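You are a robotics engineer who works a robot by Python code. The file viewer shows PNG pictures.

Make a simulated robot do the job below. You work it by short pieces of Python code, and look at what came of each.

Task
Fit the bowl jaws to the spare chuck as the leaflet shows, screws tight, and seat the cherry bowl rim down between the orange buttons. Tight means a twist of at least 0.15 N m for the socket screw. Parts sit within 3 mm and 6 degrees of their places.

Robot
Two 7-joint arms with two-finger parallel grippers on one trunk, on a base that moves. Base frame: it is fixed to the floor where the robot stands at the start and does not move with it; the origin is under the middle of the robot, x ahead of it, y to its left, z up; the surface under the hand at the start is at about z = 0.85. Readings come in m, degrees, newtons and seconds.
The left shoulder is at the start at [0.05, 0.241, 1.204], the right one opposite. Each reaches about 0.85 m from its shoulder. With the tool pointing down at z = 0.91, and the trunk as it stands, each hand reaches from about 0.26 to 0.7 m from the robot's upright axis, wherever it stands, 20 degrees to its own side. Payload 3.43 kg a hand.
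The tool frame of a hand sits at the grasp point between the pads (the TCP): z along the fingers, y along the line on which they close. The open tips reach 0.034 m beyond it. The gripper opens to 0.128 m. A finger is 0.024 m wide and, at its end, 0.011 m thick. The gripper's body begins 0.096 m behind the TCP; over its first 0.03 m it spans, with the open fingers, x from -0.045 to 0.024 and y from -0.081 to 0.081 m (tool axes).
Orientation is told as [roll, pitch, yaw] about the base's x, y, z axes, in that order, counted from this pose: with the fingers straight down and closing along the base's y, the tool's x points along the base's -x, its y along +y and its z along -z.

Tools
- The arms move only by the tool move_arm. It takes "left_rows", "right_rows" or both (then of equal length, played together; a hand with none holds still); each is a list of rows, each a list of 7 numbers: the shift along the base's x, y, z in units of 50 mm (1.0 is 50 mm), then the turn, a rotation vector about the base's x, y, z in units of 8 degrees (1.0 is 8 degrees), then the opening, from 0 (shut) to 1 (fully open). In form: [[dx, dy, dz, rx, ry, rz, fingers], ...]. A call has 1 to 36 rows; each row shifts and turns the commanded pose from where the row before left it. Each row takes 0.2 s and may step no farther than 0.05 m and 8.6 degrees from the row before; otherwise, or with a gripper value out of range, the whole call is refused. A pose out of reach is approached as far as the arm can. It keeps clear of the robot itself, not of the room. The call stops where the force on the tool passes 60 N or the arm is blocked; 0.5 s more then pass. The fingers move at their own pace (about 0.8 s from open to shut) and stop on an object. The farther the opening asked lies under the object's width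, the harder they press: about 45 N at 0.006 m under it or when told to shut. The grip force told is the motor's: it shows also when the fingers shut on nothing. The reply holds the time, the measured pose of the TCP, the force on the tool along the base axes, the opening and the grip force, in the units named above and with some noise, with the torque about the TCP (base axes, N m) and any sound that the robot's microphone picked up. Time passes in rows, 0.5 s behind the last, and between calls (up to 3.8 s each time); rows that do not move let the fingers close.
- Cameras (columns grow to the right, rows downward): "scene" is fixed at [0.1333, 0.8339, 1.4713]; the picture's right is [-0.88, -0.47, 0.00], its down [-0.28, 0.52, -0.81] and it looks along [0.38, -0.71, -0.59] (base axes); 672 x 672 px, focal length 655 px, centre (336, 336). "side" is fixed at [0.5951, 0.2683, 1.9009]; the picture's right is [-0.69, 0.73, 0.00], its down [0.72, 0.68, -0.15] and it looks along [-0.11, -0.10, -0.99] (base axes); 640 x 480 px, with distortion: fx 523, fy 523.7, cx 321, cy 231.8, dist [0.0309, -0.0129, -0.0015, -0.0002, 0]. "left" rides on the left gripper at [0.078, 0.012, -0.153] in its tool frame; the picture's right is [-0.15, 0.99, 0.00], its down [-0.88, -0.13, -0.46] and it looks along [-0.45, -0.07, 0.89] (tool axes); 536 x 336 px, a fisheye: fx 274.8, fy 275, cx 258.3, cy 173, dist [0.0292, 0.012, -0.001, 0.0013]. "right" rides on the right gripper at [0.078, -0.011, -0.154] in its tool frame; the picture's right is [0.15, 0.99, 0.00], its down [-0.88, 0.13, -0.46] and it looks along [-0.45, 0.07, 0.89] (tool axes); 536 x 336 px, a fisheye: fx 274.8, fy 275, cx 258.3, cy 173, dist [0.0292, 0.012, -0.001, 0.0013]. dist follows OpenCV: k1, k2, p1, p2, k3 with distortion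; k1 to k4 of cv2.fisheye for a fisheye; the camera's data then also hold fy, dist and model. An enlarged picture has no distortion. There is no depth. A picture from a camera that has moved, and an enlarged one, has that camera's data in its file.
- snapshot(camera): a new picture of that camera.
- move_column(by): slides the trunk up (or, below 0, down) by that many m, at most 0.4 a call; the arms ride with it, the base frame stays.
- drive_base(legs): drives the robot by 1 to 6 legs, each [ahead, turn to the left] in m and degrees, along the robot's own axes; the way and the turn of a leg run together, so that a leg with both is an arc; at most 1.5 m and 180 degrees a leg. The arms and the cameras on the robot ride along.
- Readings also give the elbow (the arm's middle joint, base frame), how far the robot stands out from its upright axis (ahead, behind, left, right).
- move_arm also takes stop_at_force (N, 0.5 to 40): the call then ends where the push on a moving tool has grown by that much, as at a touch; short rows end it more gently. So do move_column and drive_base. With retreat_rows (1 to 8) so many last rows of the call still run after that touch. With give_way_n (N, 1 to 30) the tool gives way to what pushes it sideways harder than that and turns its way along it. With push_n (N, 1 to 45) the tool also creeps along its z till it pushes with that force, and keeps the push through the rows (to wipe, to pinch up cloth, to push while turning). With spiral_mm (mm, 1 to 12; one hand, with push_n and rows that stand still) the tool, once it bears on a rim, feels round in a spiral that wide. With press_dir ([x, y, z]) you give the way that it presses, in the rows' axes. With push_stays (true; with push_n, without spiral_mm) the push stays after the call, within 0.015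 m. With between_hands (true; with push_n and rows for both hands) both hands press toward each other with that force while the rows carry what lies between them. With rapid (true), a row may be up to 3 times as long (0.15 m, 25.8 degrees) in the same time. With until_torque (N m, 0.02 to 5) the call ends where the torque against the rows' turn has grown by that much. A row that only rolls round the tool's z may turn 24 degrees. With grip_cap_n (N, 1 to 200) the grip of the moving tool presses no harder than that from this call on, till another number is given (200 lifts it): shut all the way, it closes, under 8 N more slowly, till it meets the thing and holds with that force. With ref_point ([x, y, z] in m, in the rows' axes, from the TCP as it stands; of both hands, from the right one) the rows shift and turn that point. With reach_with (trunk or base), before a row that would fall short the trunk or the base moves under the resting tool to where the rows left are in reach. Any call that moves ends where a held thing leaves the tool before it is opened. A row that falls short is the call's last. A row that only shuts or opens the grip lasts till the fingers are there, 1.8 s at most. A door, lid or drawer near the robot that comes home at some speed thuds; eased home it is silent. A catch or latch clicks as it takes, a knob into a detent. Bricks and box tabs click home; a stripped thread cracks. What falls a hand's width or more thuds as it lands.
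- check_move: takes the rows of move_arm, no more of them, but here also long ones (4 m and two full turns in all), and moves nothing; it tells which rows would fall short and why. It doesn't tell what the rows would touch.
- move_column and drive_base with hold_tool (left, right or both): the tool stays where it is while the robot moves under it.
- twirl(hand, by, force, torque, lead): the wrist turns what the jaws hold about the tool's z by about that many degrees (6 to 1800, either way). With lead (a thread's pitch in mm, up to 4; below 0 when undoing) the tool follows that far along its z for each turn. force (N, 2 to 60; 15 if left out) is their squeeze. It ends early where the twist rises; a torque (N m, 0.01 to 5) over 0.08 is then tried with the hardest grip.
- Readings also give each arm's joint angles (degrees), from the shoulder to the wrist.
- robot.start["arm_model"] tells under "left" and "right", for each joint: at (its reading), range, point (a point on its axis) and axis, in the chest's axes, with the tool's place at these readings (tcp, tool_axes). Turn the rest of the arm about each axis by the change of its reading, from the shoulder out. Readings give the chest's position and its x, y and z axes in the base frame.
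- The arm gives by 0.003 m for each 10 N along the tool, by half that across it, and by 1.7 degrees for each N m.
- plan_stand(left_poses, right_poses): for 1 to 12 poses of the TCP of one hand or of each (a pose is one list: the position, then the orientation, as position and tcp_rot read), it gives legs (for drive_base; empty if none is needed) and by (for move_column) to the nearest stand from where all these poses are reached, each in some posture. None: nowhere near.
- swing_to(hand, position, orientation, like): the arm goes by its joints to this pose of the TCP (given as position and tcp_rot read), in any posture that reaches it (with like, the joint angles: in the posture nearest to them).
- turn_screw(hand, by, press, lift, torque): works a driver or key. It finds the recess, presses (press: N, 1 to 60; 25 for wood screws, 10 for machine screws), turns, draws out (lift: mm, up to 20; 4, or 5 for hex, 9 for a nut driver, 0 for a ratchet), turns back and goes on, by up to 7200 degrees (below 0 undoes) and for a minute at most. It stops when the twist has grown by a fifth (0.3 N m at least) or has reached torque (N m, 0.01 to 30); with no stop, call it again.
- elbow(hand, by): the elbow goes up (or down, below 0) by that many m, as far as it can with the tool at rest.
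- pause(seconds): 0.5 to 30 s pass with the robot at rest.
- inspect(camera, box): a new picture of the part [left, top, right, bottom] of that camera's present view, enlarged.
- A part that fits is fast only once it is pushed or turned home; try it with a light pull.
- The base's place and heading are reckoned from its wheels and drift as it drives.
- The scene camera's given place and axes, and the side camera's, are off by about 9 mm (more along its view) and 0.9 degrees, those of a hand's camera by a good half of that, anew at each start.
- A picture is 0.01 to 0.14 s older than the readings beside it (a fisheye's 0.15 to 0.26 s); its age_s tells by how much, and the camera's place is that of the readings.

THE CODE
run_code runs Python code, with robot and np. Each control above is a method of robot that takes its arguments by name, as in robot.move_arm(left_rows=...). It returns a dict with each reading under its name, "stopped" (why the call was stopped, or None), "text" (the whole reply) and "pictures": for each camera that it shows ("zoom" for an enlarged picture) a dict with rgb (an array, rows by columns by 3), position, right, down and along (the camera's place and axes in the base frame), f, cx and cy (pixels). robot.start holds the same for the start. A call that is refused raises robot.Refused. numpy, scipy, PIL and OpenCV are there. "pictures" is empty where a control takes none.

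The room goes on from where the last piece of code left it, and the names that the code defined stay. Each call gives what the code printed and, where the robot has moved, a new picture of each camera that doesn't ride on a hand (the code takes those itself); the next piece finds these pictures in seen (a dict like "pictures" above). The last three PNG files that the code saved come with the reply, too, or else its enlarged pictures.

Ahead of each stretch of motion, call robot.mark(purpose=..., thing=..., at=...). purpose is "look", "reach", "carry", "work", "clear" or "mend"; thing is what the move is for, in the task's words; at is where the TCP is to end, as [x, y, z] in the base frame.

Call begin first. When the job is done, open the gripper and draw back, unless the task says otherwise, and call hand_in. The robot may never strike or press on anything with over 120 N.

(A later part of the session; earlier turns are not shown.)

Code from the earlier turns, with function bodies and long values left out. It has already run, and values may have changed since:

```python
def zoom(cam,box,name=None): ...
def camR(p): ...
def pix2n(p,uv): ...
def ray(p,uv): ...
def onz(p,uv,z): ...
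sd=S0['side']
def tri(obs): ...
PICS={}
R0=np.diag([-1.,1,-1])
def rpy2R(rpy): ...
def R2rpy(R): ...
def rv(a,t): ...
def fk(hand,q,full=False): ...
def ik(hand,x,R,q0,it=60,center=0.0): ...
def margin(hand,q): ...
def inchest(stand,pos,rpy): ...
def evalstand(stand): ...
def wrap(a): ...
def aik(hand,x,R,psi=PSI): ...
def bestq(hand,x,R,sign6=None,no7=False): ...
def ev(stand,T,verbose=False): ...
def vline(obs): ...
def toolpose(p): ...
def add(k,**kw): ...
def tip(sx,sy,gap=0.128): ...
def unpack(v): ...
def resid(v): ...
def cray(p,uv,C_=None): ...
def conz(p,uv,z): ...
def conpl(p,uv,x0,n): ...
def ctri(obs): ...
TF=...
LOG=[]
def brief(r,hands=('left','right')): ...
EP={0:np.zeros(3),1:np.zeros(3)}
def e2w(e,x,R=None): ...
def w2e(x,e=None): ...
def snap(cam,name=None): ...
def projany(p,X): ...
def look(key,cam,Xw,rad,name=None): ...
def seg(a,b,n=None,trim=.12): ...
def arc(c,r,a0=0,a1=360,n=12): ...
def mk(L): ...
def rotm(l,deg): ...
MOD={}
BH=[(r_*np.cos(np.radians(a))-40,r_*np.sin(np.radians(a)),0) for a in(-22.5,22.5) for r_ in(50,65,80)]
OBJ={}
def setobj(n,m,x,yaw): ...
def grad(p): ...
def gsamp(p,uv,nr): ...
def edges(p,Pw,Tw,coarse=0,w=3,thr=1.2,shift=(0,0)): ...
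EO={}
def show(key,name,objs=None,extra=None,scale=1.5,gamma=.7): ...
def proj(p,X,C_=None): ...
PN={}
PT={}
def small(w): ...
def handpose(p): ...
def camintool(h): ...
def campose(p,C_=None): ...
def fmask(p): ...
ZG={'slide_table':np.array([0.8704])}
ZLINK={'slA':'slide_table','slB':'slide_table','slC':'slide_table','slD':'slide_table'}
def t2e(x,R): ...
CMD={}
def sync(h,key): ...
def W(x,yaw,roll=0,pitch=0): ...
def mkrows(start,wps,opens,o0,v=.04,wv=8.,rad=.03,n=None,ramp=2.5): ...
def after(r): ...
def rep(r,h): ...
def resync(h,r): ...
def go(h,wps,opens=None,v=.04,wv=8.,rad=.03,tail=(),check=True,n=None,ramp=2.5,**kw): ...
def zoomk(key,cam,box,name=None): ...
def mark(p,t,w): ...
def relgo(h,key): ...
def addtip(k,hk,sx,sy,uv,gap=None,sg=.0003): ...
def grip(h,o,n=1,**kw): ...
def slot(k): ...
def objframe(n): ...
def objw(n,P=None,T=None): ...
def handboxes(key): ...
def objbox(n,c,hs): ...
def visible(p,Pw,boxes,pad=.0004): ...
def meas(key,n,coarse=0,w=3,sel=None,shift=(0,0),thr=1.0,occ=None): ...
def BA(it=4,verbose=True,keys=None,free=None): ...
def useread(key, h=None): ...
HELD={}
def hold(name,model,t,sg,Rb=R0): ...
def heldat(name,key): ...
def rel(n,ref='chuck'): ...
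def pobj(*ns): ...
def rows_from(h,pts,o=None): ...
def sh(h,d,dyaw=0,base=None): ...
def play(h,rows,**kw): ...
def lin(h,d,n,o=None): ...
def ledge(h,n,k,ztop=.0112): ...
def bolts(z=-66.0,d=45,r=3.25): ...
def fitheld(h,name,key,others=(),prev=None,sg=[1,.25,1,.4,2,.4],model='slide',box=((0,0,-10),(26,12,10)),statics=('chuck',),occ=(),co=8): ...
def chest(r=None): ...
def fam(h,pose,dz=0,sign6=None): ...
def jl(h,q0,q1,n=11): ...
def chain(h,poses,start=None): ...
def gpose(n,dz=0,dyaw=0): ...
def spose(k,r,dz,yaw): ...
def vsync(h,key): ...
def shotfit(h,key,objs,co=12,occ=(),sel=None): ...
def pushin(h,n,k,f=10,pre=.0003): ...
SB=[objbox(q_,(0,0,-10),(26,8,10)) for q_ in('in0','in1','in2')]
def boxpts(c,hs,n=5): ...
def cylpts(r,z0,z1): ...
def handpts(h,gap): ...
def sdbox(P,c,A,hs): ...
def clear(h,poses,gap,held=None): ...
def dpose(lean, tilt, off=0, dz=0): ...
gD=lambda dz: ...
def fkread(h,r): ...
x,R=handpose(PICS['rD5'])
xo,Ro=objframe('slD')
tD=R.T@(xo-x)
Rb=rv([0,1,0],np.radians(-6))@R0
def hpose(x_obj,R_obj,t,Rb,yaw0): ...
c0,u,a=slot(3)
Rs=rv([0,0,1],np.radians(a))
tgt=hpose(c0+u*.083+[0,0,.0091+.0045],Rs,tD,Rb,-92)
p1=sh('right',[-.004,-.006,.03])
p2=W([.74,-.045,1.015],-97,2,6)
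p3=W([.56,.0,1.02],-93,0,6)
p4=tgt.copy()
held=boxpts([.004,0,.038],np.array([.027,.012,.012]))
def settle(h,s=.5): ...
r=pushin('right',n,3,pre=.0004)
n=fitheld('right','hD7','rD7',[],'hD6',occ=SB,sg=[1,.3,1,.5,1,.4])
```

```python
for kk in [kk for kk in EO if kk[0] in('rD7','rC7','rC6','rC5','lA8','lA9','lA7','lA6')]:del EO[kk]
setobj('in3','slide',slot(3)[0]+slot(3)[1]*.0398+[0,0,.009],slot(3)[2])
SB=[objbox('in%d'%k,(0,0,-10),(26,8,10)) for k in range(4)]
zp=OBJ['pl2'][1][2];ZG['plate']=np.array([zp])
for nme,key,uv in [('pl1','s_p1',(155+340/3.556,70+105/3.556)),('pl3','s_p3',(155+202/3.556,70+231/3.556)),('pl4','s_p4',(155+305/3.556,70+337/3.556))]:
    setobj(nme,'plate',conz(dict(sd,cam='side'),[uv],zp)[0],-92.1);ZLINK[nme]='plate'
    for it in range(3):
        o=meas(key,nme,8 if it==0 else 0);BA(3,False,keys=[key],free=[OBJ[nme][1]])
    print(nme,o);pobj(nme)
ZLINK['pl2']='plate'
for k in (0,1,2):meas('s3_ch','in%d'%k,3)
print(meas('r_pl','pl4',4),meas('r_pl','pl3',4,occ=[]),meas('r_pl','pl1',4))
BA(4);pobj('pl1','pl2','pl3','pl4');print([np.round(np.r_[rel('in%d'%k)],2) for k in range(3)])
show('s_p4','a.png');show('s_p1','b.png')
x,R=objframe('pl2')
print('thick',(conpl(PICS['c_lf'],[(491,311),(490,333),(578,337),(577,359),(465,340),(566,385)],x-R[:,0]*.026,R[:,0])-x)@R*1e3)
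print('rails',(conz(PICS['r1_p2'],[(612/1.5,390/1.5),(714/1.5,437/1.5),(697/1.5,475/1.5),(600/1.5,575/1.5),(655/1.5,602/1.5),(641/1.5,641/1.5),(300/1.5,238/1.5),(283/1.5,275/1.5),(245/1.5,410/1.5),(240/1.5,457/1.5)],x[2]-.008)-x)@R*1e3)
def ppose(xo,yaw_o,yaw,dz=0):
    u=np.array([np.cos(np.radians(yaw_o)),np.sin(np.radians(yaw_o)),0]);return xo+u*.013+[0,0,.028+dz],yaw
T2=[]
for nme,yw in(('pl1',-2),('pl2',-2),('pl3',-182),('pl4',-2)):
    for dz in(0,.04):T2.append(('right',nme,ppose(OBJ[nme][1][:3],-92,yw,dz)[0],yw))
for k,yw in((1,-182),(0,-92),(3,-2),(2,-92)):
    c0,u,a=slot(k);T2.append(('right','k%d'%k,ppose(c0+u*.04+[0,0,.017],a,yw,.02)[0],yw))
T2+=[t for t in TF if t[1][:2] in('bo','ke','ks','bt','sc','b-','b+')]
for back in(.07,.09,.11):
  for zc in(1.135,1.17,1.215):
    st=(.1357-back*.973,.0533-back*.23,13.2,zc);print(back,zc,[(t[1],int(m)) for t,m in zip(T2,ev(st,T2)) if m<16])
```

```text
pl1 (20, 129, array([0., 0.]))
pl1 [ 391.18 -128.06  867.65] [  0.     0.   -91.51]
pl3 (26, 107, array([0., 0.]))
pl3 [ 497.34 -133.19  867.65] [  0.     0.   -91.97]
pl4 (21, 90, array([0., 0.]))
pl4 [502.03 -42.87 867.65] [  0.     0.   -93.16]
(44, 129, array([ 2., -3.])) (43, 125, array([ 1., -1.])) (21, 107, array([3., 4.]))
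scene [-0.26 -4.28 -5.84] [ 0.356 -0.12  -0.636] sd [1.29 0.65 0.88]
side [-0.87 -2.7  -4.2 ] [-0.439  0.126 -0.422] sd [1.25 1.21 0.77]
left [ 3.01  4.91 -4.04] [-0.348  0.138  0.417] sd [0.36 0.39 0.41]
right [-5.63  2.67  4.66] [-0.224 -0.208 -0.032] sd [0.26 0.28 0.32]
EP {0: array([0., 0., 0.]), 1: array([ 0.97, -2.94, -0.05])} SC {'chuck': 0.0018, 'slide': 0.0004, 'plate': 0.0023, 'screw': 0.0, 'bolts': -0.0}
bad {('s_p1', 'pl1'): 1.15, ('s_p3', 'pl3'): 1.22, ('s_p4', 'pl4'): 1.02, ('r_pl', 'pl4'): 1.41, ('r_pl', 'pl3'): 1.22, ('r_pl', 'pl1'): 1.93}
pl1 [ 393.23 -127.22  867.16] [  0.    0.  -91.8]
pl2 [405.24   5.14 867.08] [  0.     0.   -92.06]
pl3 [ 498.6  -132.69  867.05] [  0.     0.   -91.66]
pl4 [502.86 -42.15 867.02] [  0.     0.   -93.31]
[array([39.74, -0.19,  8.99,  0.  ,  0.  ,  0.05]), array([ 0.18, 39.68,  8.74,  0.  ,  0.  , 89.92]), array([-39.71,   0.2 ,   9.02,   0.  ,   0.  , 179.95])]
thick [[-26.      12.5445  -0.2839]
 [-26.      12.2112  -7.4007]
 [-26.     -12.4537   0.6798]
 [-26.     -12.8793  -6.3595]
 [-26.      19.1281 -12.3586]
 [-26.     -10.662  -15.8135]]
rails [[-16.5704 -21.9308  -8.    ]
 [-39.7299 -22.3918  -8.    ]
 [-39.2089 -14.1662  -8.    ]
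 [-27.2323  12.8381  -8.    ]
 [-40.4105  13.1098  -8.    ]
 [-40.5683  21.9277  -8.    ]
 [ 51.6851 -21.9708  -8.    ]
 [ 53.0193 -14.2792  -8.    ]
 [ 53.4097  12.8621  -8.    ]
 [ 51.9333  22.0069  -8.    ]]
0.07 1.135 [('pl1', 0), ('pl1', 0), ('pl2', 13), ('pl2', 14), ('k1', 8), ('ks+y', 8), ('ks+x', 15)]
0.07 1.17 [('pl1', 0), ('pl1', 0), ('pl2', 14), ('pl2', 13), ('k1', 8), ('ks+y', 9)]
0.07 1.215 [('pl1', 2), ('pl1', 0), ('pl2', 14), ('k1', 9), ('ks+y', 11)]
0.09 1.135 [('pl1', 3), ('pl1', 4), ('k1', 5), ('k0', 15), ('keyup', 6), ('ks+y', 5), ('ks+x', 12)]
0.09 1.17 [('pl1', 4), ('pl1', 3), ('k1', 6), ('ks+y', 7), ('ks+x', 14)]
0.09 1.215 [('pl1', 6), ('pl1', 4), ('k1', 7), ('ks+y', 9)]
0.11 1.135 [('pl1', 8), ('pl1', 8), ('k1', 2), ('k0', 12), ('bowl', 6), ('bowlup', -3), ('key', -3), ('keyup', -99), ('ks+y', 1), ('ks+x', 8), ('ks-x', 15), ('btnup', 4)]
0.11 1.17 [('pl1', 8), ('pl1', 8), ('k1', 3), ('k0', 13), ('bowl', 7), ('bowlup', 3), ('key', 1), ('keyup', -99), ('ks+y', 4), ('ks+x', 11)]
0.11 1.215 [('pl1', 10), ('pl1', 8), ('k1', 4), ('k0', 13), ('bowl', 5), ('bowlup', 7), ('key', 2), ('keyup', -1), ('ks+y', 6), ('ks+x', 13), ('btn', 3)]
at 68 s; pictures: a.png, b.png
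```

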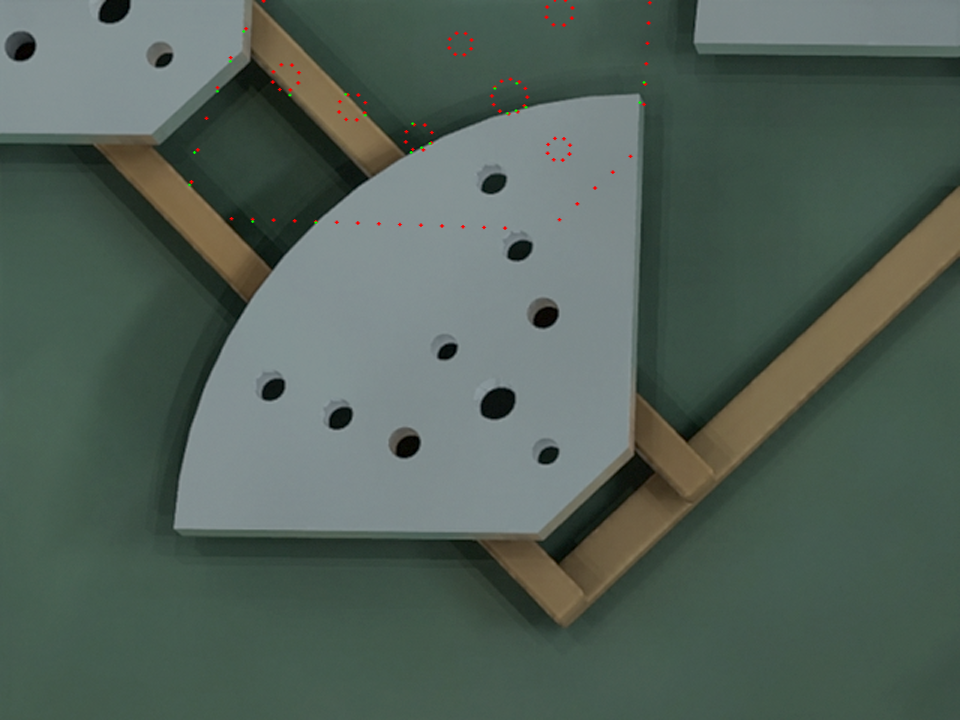

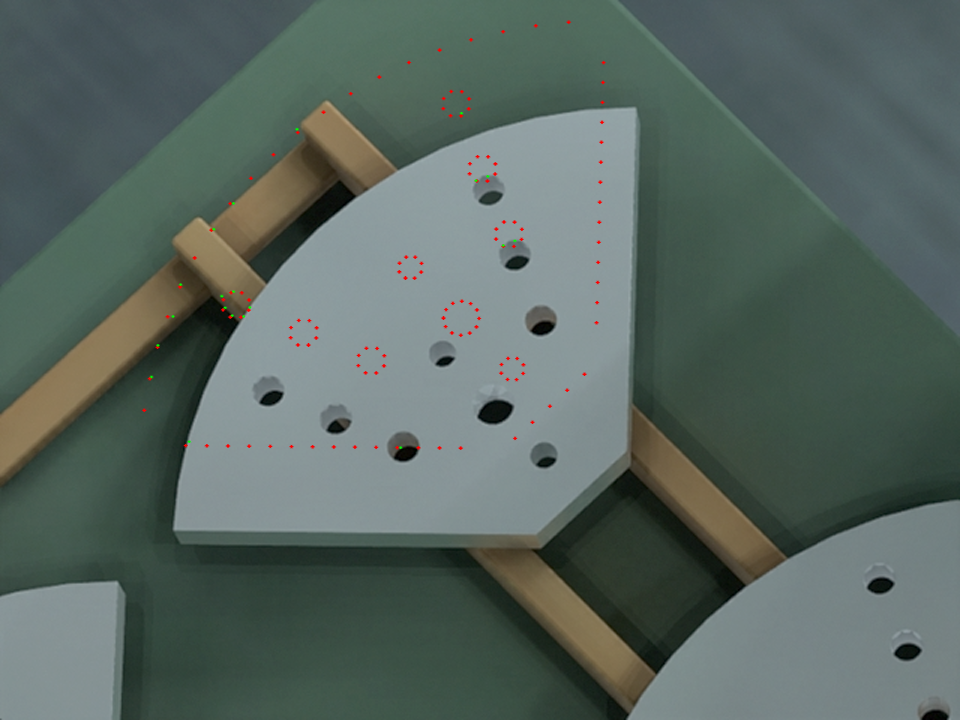

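```python
for kk in [kk for kk in EO if kk[1] in('pl1','pl3','pl4')]:del EO[kk]
BA(4,False);zp=OBJ['pl2'][1][2]
for nme,key in [('pl1','s_p1'),('pl3','s_p3'),('pl4','s_p4')]:
    OBJ[nme][1][:]=np.r_[conz(PICS[key],[(495/1.5,401/1.5)],zp)[0],np.radians(-92.1)]
    for it in range(3):
        o=meas(key,nme,20 if it==0 else 0);BA(3,False,keys=[key],free=[OBJ[nme][1]])
    print(nme,o)
print(meas('r_pl','pl4',4),meas('r_pl','pl3',4),meas('r_pl','pl1',4))
BA(5);pobj('chuck','pl1','pl2','pl3','pl4');print([np.round(np.r_[rel('in%d'%k)],2) for k in range(3)])
show('s_p4','a.png');show('s_p3','b.png')
T2=[]
for nme,yw in(('pl1',-2),('pl2',-2),('pl3',-182),('pl4',-2)):
    for dz in(0,.04):T2.append(('right',nme,ppose(OBJ[nme][1][:3],-92,yw,dz)[0],yw))
for k,yw in((1,-182),(0,-92),(3,-2),(2,-92)):
    c0,u,a=slot(k);T2.append(('right','k%d'%k,ppose(c0+u*.04+[0,0,.017],a,yw,.02)[0],yw))
T2+=[t for t in TF if t[1][:2] in('bo','ke','ks','bt','sc','b-','b+')]
for back,turn in((.07,0),(.08,0),(.09,0),(.08,3),(.09,3),(.09,-3)):
  for zc in(1.17,1.215):
    hd=np.radians(13.2+turn/2);st=(.1357-back*np.cos(hd),.0533-back*np.sin(hd),13.2+turn,zc);print(back,turn,zc,[(t[1],int(m)) for t,m in zip(T2,ev(st,T2)) if m<16])
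```

```text
pl1 (125, 129, array([0., 0.]))
pl3 (127, 129, array([0., 0.]))
pl4 (120, 129, array([0., 0.]))
(99, 99, array([-1., -1.])) (106, 106, array([-1., -2.])) (116, 120, array([ 0., -1.]))
scene [-2.27 -3.66 -5.47] [ 0.39   0.041 -0.579] sd [1.27 0.64 0.86]
side [-1.94 -0.11 -4.78] [-0.255  0.192 -0.279] sd [1.22 1.14 0.76]
left [ 3.11  5.   -4.08] [-0.323  0.108  0.426] sd [0.36 0.39 0.4 ]
right [-5.67  2.81  4.86] [-0.189 -0.192 -0.079] sd [0.26 0.28 0.32]
EP {0: array([0., 0., 0.]), 1: array([ 0.56, -3.26, -0.23])} SC {'chuck': 0.002, 'slide': 0.0005, 'plate': 0.0016, 'screw': 0.0, 'bolts': 0.0}
bad {}
chuck [479.18 217.16 923.1 ] [ 0.    0.   -2.08]
pl1 [ 400.28 -110.05  867.88] [  0.     0.   -92.02]
pl2 [404.2    4.91 867.9 ] [  0.     0.   -92.17]
pl3 [ 544.11 -115.22  867.83] [  0.     0.   -91.97]
pl4 [548.15  -0.24 867.85] [  0.     0.   -92.14]
[array([39.78, -0.17,  8.87,  0.  ,  0.  ,  0.04]), array([ 0.22, 39.72,  8.71,  0.  ,  0.  , 89.9 ]), array([-39.72,   0.21,   8.99,   0.  ,   0.  , 179.95])]
0.07 0 1.17 [('pl1', 2), ('pl1', 2), ('pl2', 14), ('pl2', 13), ('k1', 8), ('ks+y', 9)]
0.07 0 1.215 [('pl1', 4), ('pl1', 2), ('pl2', 14), ('k1', 9), ('ks+y', 11)]
0.08 0 1.17 [('pl1', 4), ('pl1', 4), ('pl2', 15), ('k1', 7), ('ks+y', 8), ('ks+x', 15)]
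0.08 0 1.215 [('pl1', 6), ('pl1', 4), ('k1', 8), ('ks+y', 10)]
0.09 0 1.17 [('pl1', 6), ('pl1', 6), ('k1', 6), ('ks+y', 7), ('ks+x', 14)]
0.09 0 1.215 [('pl1', 8), ('pl1', 6), ('k1', 7), ('ks+y', 9)]
0.08 3 1.17 [('pl1', 2), ('pl1', 1), ('pl2', 13), ('pl2', 13), ('k1', 12), ('ks+y', 13)]
0.08 3 1.215 [('pl1', 4), ('pl1', 2), ('pl2', 15), ('pl2', 13), ('k1', 12), ('ks+y', 14)]
0.09 3 1.17 [('pl1', 4), ('pl1', 3), ('pl2', 15), ('pl2', 15), ('k1', 11), ('ks+y', 12)]
0.09 3 1.215 [('pl1', 6), ('pl1', 4), ('pl2', 15), ('k1', 11), ('ks+y', 13)]
0.09 -3 1.17 [('pl1', 9), ('pl1', 8), ('k1', 2), ('k0', 11), ('k2', 15), ('keyup', 0), ('ks+y', 2), ('ks+x', 9), ('ks-x', 14)]
0.09 -3 1.215 [('pl1', 11), ('pl1', 9), ('k1', 2), ('k0', 12), ('k2', 15), ('keyup', 7), ('ks+y', 4), ('ks+x', 11), ('ks-x', 15)]
at 68 s; pictures: a.png, b.png
```

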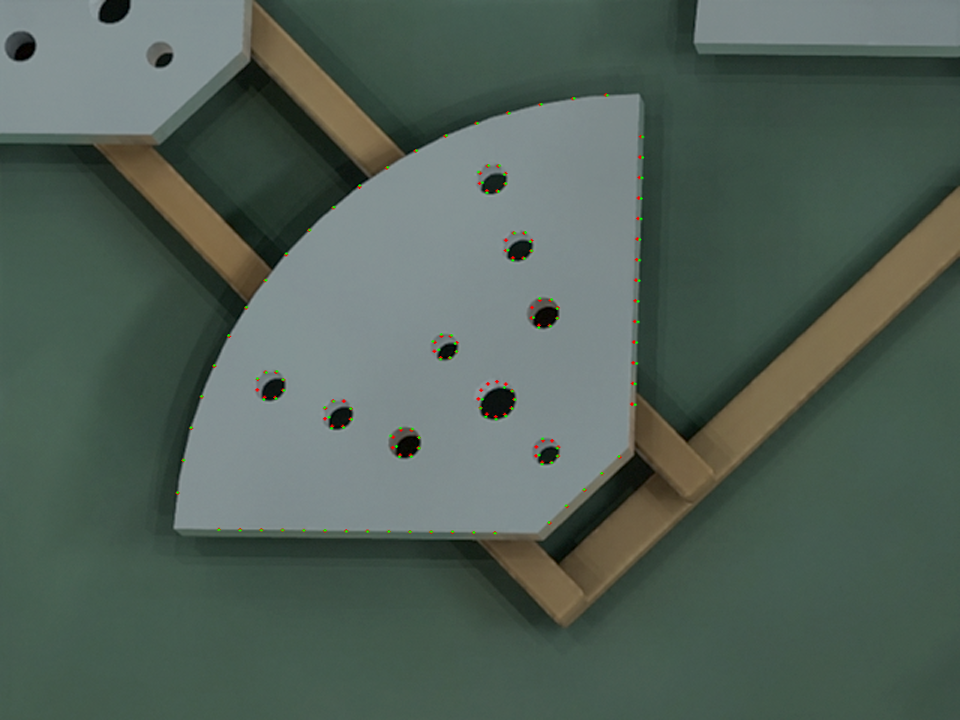

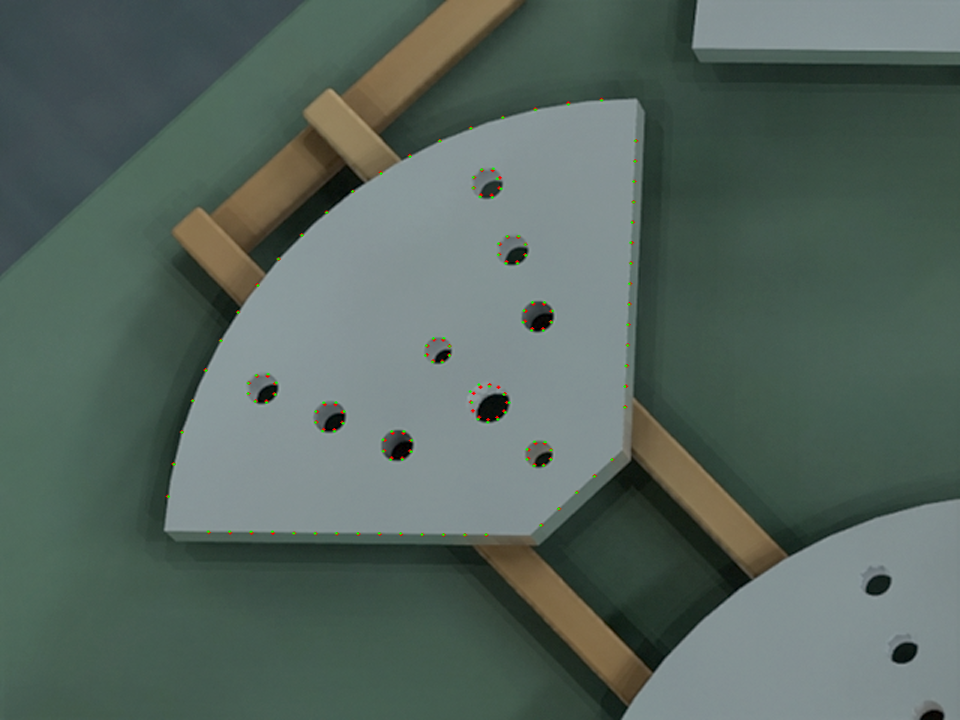

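```python
MOD['plate']=mk([arc((0,0,0),4.2),arc((15,0,0),2.7,n=8),arc((-15,0,0),2.7,n=8)]+[arc(b,3.1,n=8) for b in BH]+[arc((-40,0,0),92,-42,42,20),seg((25.5,64.3,0),(-26,12.7,0),14),seg((-26,-12.7,0),(25.5,-64.3,0),14),seg((-26,12.7,0),(-26,-12.7,0),5)])
for kk in [kk for kk in EO if kk[1][:2]=='pl']:meas(*kk,0,2.5)
mark('clear','jaw slide',sh('right',[0,0,.075]))
r=grip('right',.28)
r=robot.move_column(by=0.075);after(r);print(r['right_position'],r['left_position'],r['chest position'],r['stopped'])
robot.mark(purpose='reach',thing='jaw plate',at=[0.389,0.153,1.036])
r=robot.drive_base(legs=[[-0.09,0]]);after(r)
r=robot.pause(seconds=.7);after(r);print(r['text'])
EPOCH=2;EP[2]=EP[1].copy()
for h in CMD:CMD[h][:3]=r[h+'_position'];CMD[h][5]+=wrap(r[h+'_tcp_rot'][2]-CMD[h][5])
for h in CMD:snap(h,h[0]+'.png')
```

```text
t 69.1 stop=None | err mm [0.5 0.7 2.4] deg [-0.1 -0.2 -0. ] F [-0.9, 0.0, 0.0] T [-0.05, 0.03, -0.01] gap 0.0357 grip 0.0
   pos [0.478, 0.1763, 0.9629] q [98.7, 11.7, -87.3, 105.4, -82.5, 86.6, 19.4] chest z 1.135 {'left_mean force': [0.16, -0.11, 0.11], 'right_mean force': [-0.34, -1.74, 0.48], "right joints allow a turn about the tool's z of": [200.0, -190.0]}
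[0.4773, 0.1762, 1.035] [0.3896, 0.4639, 1.1929] [0.1373, 0.0564, 1.2102] None
t: 72.7
left_position: [0.3008, 0.4433, 1.1933]
left_tcp_rot: [0.1, 0.1, -29.7]
left_ft_force: [0.1, -0.1, 0.5]
left_mean force: [0.06, -0.17, 0.12]
left_torque: [0.01, -0.04, 0.02]
left_finger_gap: 0.0315
left_grasp_force: 0.0
left_joint angles: [-31.5, 112.4, 64.4, 111.5, 120.5, -109.5, 1.3]
left_elbow: [0.0551, 0.5736, 1.3212]
right_position: [0.3884, 0.1555, 1.0369]
right_tcp_rot: [0.1, 6.0, -92.1]
right_ft_force: [-0.8, -0.1, 0.1]
right_mean force: [-0.23, 0.11, 0.0]
right_torque: [-0.01, -0.02, -0.02]
right_finger_gap: 0.0357
right_grasp_force: 0.1
right_joint angles: [99.5, 12.0, -88.1, 105.7, -82.0, 85.6, 19.4]
right_elbow: [0.4565, -0.161, 1.2593]
trunk travel left (down, up): [-0.381, 0.02]
robot x, y, heading: [0.0488, 0.0363, 13.2]
stands out: [0.425, 0.28, 0.589, 0.334]
chest position: [0.0477, 0.0358, 1.2107]
chest axes: [[0.973, 0.2306, 0.0], [-0.2306, 0.973, 0.0], [0.0, 0.0, 1.0]]
at 73 s; pictures: scene, side, l.png, r.png
```

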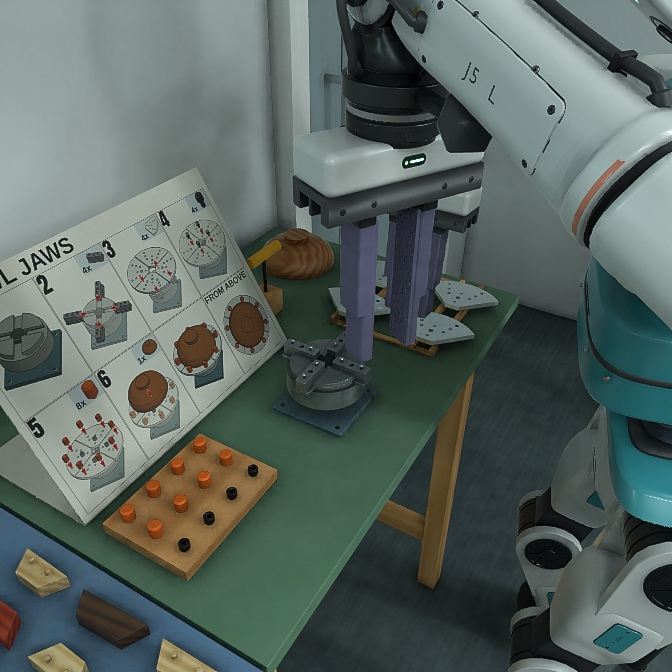

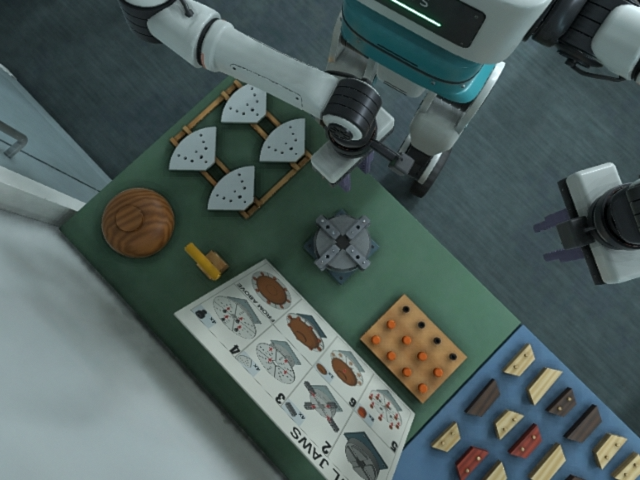

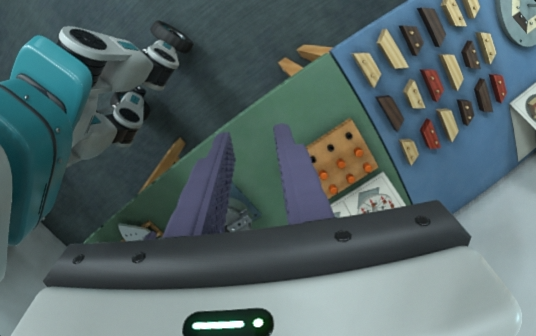

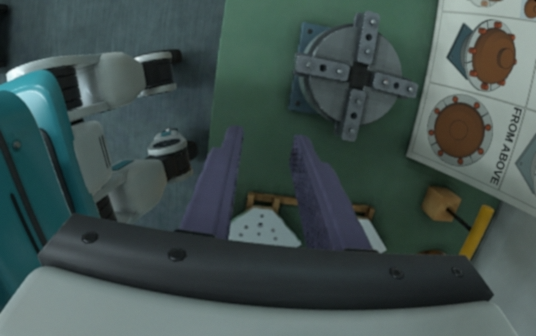

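```python
c0=slot(0)[0]
look('r4_ch','right',c0,.075);useread('r4_ch');look('r4_p2','right',OBJ['pl2'][1][:3],.06);look('s4_ch','side',c0,.072);look('c4_ch','scene',c0,.075)
look('l4_blk','left',[.51,.45,.88],.09);useread('l4_blk');look('r4_key','right',[.683,.06,.91],.075)
INS=['in%d'%k for k in range(4)]
selarc=lambda P:(np.hypot(P[:,0],P[:,1])>49.5)
for it in range(3):
    co=14 if it==0 else 0
    o=[meas('r4_ch',q_,co) for q_ in INS]+[meas('r4_ch','chuck',co,occ=SB,sel=selarc),meas('r4_p2','pl2',co)]
    o+=[meas('s4_ch',q_,co//4) for q_ in INS]+[meas('c4_ch',q_,co//4,occ=handboxes('l4_blk')) for q_ in INS]
    if it==0:print(o)
    BA(4,it==2)
print([np.round(np.r_[rel(q_)],2) for q_ in INS]);pobj('chuck','pl4');vsync('right','r4_ch')
show('r4_ch','a.png');show('c4_ch','b.png');show('l4_blk','c.png',[],extra=np.array([PT[q_] for q_ in PT]))
```

```text
[(50, 50, array([-4., -1.])), (50, 50, array([-4., -3.])), (50, 50, array([-5., -1.])), (50, 50, array([-3., -1.])), (46, 48, array([-3., -1.])), (60, 64, array([-4.,  0.])), (47, 50, array([0., 0.])), (50, 50, array([0., 0.])), (50, 50, array([0., 0.])), (50, 50, array([-1.,  0.])), (50, 50, array([0., 1.])), (50, 50, array([0., 0.])), (49, 49, array([0., 1.])), (37, 37, array([-1.,  0.]))]
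scene [-2.03 -3.76 -5.43] [ 0.386  0.025 -0.571] sd [1.26 0.61 0.84]
side [-1.14 -0.24 -4.86] [-0.264  0.146 -0.283] sd [1.17 0.99 0.75]
left [ 3.1   4.99 -4.09] [-0.328  0.109  0.423] sd [0.36 0.39 0.4 ]
right [-5.52  2.77  4.82] [-0.204 -0.233 -0.08 ] sd [0.23 0.25 0.31]
EP {0: array([0., 0., 0.]), 1: array([ 0.56, -3.24, -0.22]), 2: array([ 2.3 , -3.33, -0.3 ])} SC {'chuck': 0.0021, 'slide': 0.0009, 'plate': 0.0007, 'screw': 0.0, 'bolts': 0.0}
bad {}
[array([39.79, -0.17,  8.66,  0.  ,  0.  , -0.01]), array([ 0.22, 39.77,  8.68,  0.  ,  0.  , 89.89]), array([-39.79,   0.23,   8.69,   0.  ,   0.  , 179.99]), array([  0.37, -39.75,   8.66,   0.  ,   0.  , -89.88])]
chuck [479.18 217.17 923.17] [ 0.    0.   -2.07]
pl4 [548.34  -0.36 867.95] [  0.     0.   -92.07]
vision hand - CMD (mm,deg) [-0.37 -0.13 -1.58] [-0.03  0.01 -0.02]
at 73 s; pictures: a.png, b.png, c.png
```

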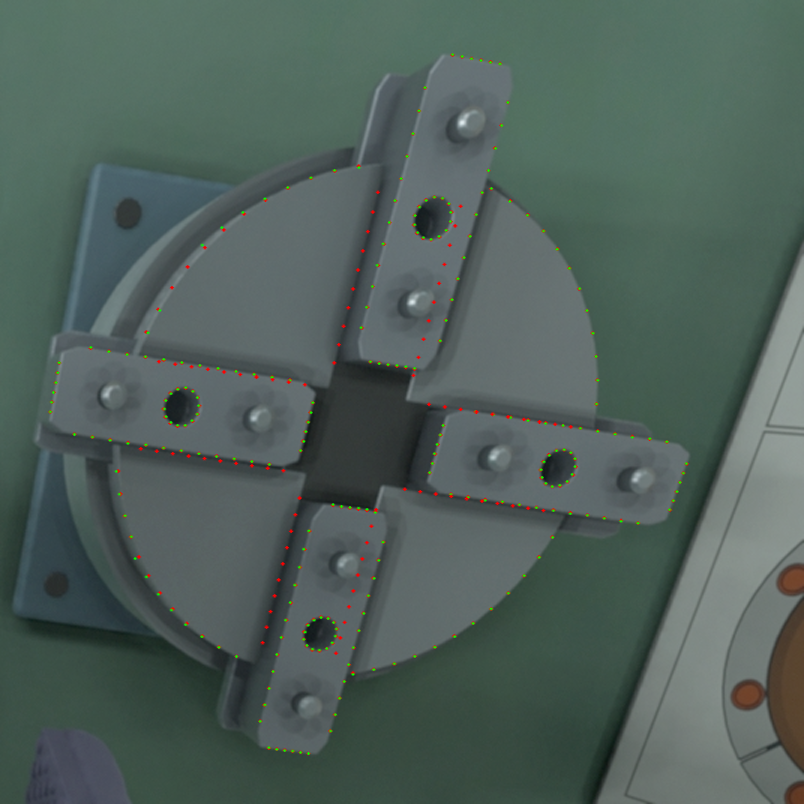

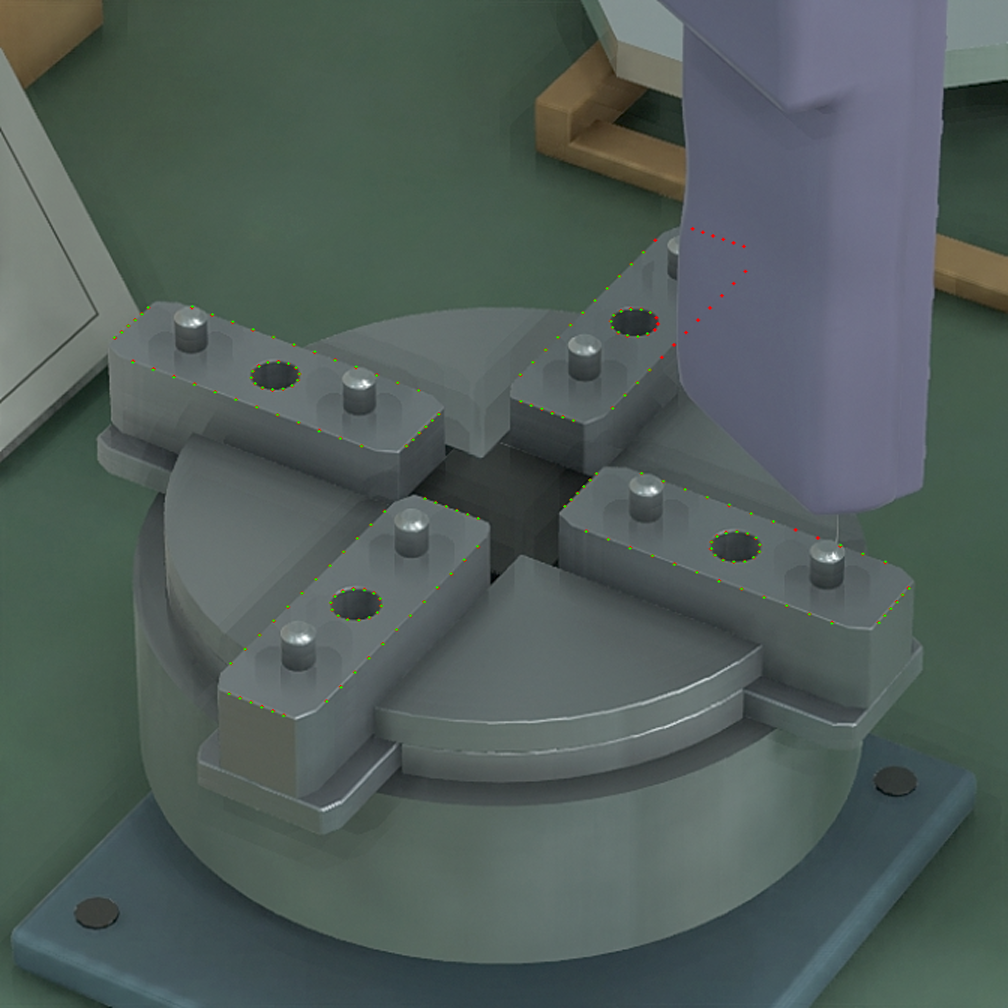

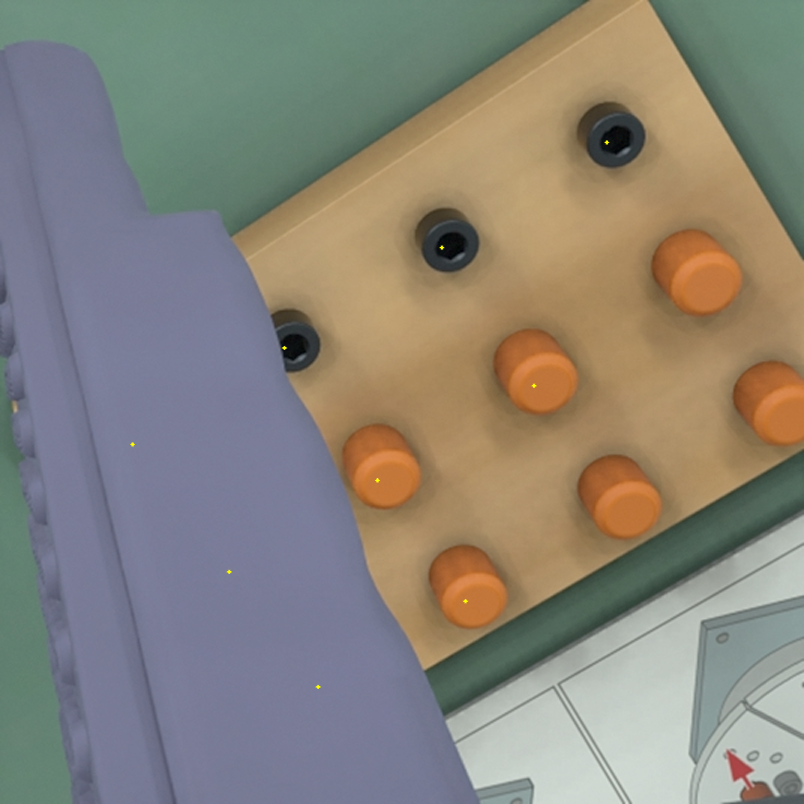

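```python
def plpose(n,yaw0,dz=0,depth=.0065):
    x,R=objframe(n);a=np.degrees(OBJ[n][1][3])+90;a+=180*round((yaw0-a)/180)
    return W(x+R[:,0]*.013+[0,0,.034-depth+dz],a)
def kpose(k,yaw0,dz=0,out=0,depth=.0065,th=.0075):
    x,R=objframe('in%d'%k);a=np.degrees(OBJ['in%d'%k][1][3])+90;a+=180*round((yaw0-a)/180)
    return W(x+R[:,0]*(.013+out)+[0,0,th+.034-depth+dz],a)
P=[plpose('pl4',0,.04),plpose('pl4',0),plpose('pl4',0,.08),kpose(1,-180,.03),kpose(1,-180),kpose(1,-180,.04),plpose('pl3',-180,.1),plpose('pl3',-180),plpose('pl3',-180,.06),kpose(0,-90,.03),kpose(0,-90),kpose(0,-90,.04),
plpose('pl2',0,.08),plpose('pl2',0),plpose('pl2',0,.08),kpose(3,0,.03),kpose(3,0),kpose(3,0,.03),plpose('pl1',0,.05),plpose('pl1',0),plpose('pl1',0,.03),W([.42,.05,.99],-45),kpose(2,-90,.03),kpose(2,-90)]
chain('right',P)
g=plpose('pl4',0);mark('reach','jaw plate',g)
r=go('right',[plpose('pl4',0,.045),g],.70,v=.035);r=settle('right')
look('rP4','right',OBJ['pl4'][1][:3]+[0,-.013,0],.072);shotfit('right','rP4',['pl4']);vsync('right','rP4');show('rP4','a.png')
```

```text
25 every row is in reach
t 76.1 stop=None | err mm [ 1.5 -0.   0.3] deg [ 0.   0.1 -0.1] F [0.3, 0.0, -0.4] T [0.01, 0.01, 0.01] gap 0.0897 grip 0.0
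   pos [0.5482, -0.0097, 0.8958] q [84.0, 35.9, -95.8, 95.4, -95.8, 81.2, -104.5] chest z 1.2107 {"right joints allow a turn about the tool's z of": [280.0, -60.0]}
t 76.6 stop=None | err mm [ 1.4 -0.1  0.5] deg [ 0.1  0.  -0.1] F [-0.3, 0.2, -0.1] T [-0.02, 0.0, -0.01] gap 0.0897 grip 0.0
   pos [0.5481, -0.0098, 0.896] q [84.0, 35.9, -95.7, 95.5, -95.8, 81.2, -104.4] chest z 1.2107 {'left_mean force': [-0.04, 0.18, -0.02], 'right_mean force': [0.05, -0.35, 0.6]}
[(117, 129)] {'pl4': 0.24}
pl4 in tool [ 0.14 13.5  27.66] yaw -89.82
vision hand - CMD (mm,deg) [ 0.08 -0.51  0.16] [ 0.01 -0.01 -0.18]
at 77 s; pictures: scene, side, a.png
```

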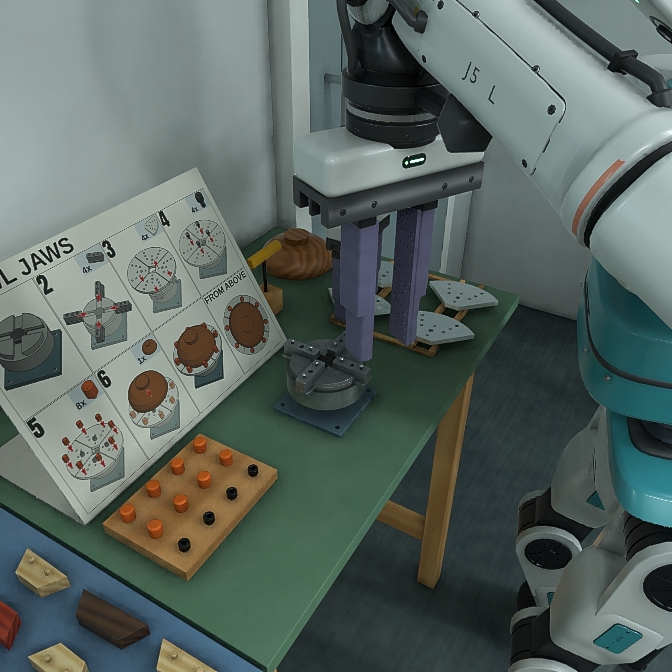

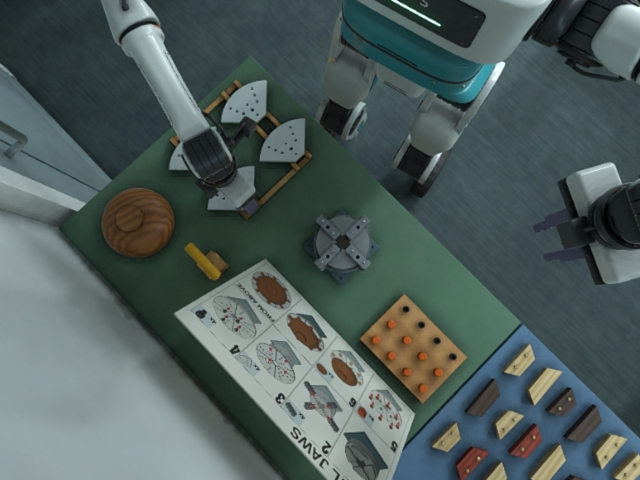

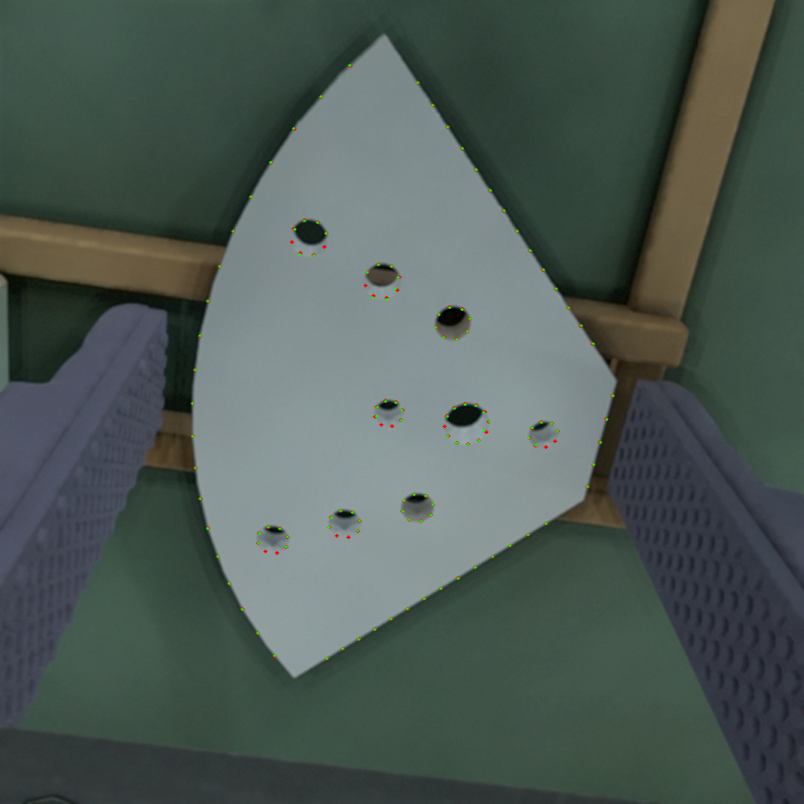

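```python
def heldfrom(name,key,obj):
    x,R=handpose(PICS[key]);xo,Ro=objframe(obj);t=R.T@(xo-x);Rr=R.T@Ro
    ang=np.degrees(np.arctan2((Rr@np.array([1,0,0]))[1],(Rr@np.array([1,0,0]))[0]));ang=round(ang/90)*90
    Rb=rv([0,0,1],np.radians(ang))@np.diag([1.,-1,-1]);HELD[name]=(OBJ[obj][0],np.r_[t,0,0,0],Rb);return HELD[name][1]
TH=.0075
def kgoal(k,dz=0,out=0):
    x,R=objframe('in%d'%k);return x+R[:,0]*out+[0,0,TH+dz],R
r=grip('right',0.);assert 0.072<r['right_finger_gap']<0.082
v=heldfrom('hP4','rP4','pl4');v[1]=.013
tgt=hpose(*kgoal(1,.0085),v[:3],HELD['hP4'][2],-180);print(tgt)
mark('carry','jaw plate',hpose(*kgoal(1),v[:3],HELD['hP4'][2],-180))
w1=sh('right',[0,0,.06]);w2=tgt.copy();w2[:3]=[.53,.05,1.0];w2[5]=-45;w3=tgt.copy();w3[2]+=.022
r=go('right',[w1,w2,w3,tgt],0.,v=.035,rad=[.03,.05,.012]);r=settle('right')
c0,u,a=slot(1)
look('rK1','right',c0+u*.02+[0,0,.015],.085);look('cK1','scene',c0+u*.04+[0,0,.01],.075);look('sK1','side',c0+u*.03,.085);useread('rK1')
PBOX=((13,0,-4),(39,50,4))
def platebox(n):
    x,R=objframe(n);B=[]
    for s in(-1,1):
        Rr=R@rv([0,0,1],np.radians(s*45));B.append((x+R@np.array([-.04,0,0]),Rr,np.array([.054,-s*.018,-.004]),np.array([.037,.018,.004])))
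    B.append((x,R,np.array([.013,0,-.004]),np.array([.039,.014,.004])));B.append((x,R,np.array([.025,0,-.004]),np.array([.02,.045,.004])))
    return B
def fitplate(h,name,key,prev,statics,others=(),occ=(),oocc=(),sg=[1,.5,1,.7,.7,.5],co=10):
    hold(name,'plate',HELD[prev][1][:3].copy(),sg,HELD[prev][2]);n=heldat(name,key)
    fr=[HELD[name][1],PN[PICS[key]['shot']]];ks=[key]+list(others)
    for it in range(4):
        HB=handboxes(key);PB=platebox(n)
        o=[meas(k,n,co if it==0 else 0,occ=(HB+list(oocc) if k!=key else [])) for k in ks]
        o+=[meas(key,s,co//2 if it==0 else 0,4 if it<2 else 2.5,occ=PB+list(occ)+(SB if s=='chuck' else []),sel=selarc if s=='chuck' else None) for s in statics]
        st=BA(3,False,keys=ks,free=fr)
    print([x if x==0 else x[:2] for x in o],{k:float(round(v,2)) for k,v in st.items()})
    print('held',(HELD[name][1]*[1e3,1e3,1e3,57.3,57.3,57.3]).round(2));relgo(h,key)
    return n
n=fitplate('right','hK1','rK1','hP4',['in0','in2','in3','chuck'])
print('on slide',rel(n,'in1'))
show('rK1','a.png');show('cK1','b.png',[n,'in1']);show('sK1','c.png',[n])
```

```text
t 77.7 stop=None | err mm [1.3 0.3 0.7] deg [ 0.1 -0.1  0.3] F [-0.8, -0.9, -1.3] T [0.01, -0.03, -0.01] gap 0.0773 grip 44.8
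   pos [0.5481, -0.0099, 0.8963] q [85.8, 35.9, -97.7, 95.7, -94.5, 80.1, -104.6] chest z 1.2065 {'left_mean force': [-0.23, 0.2, 0.0], 'right_mean force': [-0.03, -0.12, 0.09], "right joints allow a turn about the tool's z of": [280.0, -60.0]}
[   0.4786    0.2732    0.9755    0.        0.     -181.8906]
t 83.6 stop=None | err mm [0.1 0.5 1. ] deg [0.1 0.1 0.4] F [-0.9, 0.2, -1.8] T [-0.01, -0.02, 0.01] gap 0.0773 grip 45.1
   pos [0.4787, 0.2737, 0.9765] q [93.6, -15.8, -94.8, 52.4, -83.8, 87.6, 82.8] chest z 1.2065 {"right joints allow a turn about the tool's z of": [90.0, -250.0]}
t 84.1 stop=None | err mm [-0.1  0.6  1.1] deg [0.1 0.1 0.5] F [0.6, 0.4, -1.6] T [0.0, 0.02, 0.03] gap 0.0773 grip 44.7
   pos [0.4785, 0.2738, 0.9766] q [93.6, -15.8, -94.8, 52.5, -83.8, 87.6, 82.8] chest z 1.2065 {'left_mean force': [0.05, 0.09, -0.11], 'right_mean force': [-0.13, -0.19, -1.44]}
[(120, 120), (50, 50), (31, 31), (43, 43), (21, 23)] {('rK1', 'hK1@rK1'): 0.24, ('rK1', 'in0'): 0.25, ('rK1', 'in2'): 0.25, ('rK1', 'in3'): 0.24, ('rK1', 'chuck'): 0.22}
held [ 0.36 13.03 28.3   0.08  0.21  0.11]
vision hand - CMD (mm,deg) [-0.22  0.09  0.71] [0.02 0.19 0.45]
on slide (array([ 0.0497, -0.1902, 16.0796]), array([-0.4017, -0.0581,  0.3447]))
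at 84 s; pictures: scene, side, a.png, b.png, c.png
```

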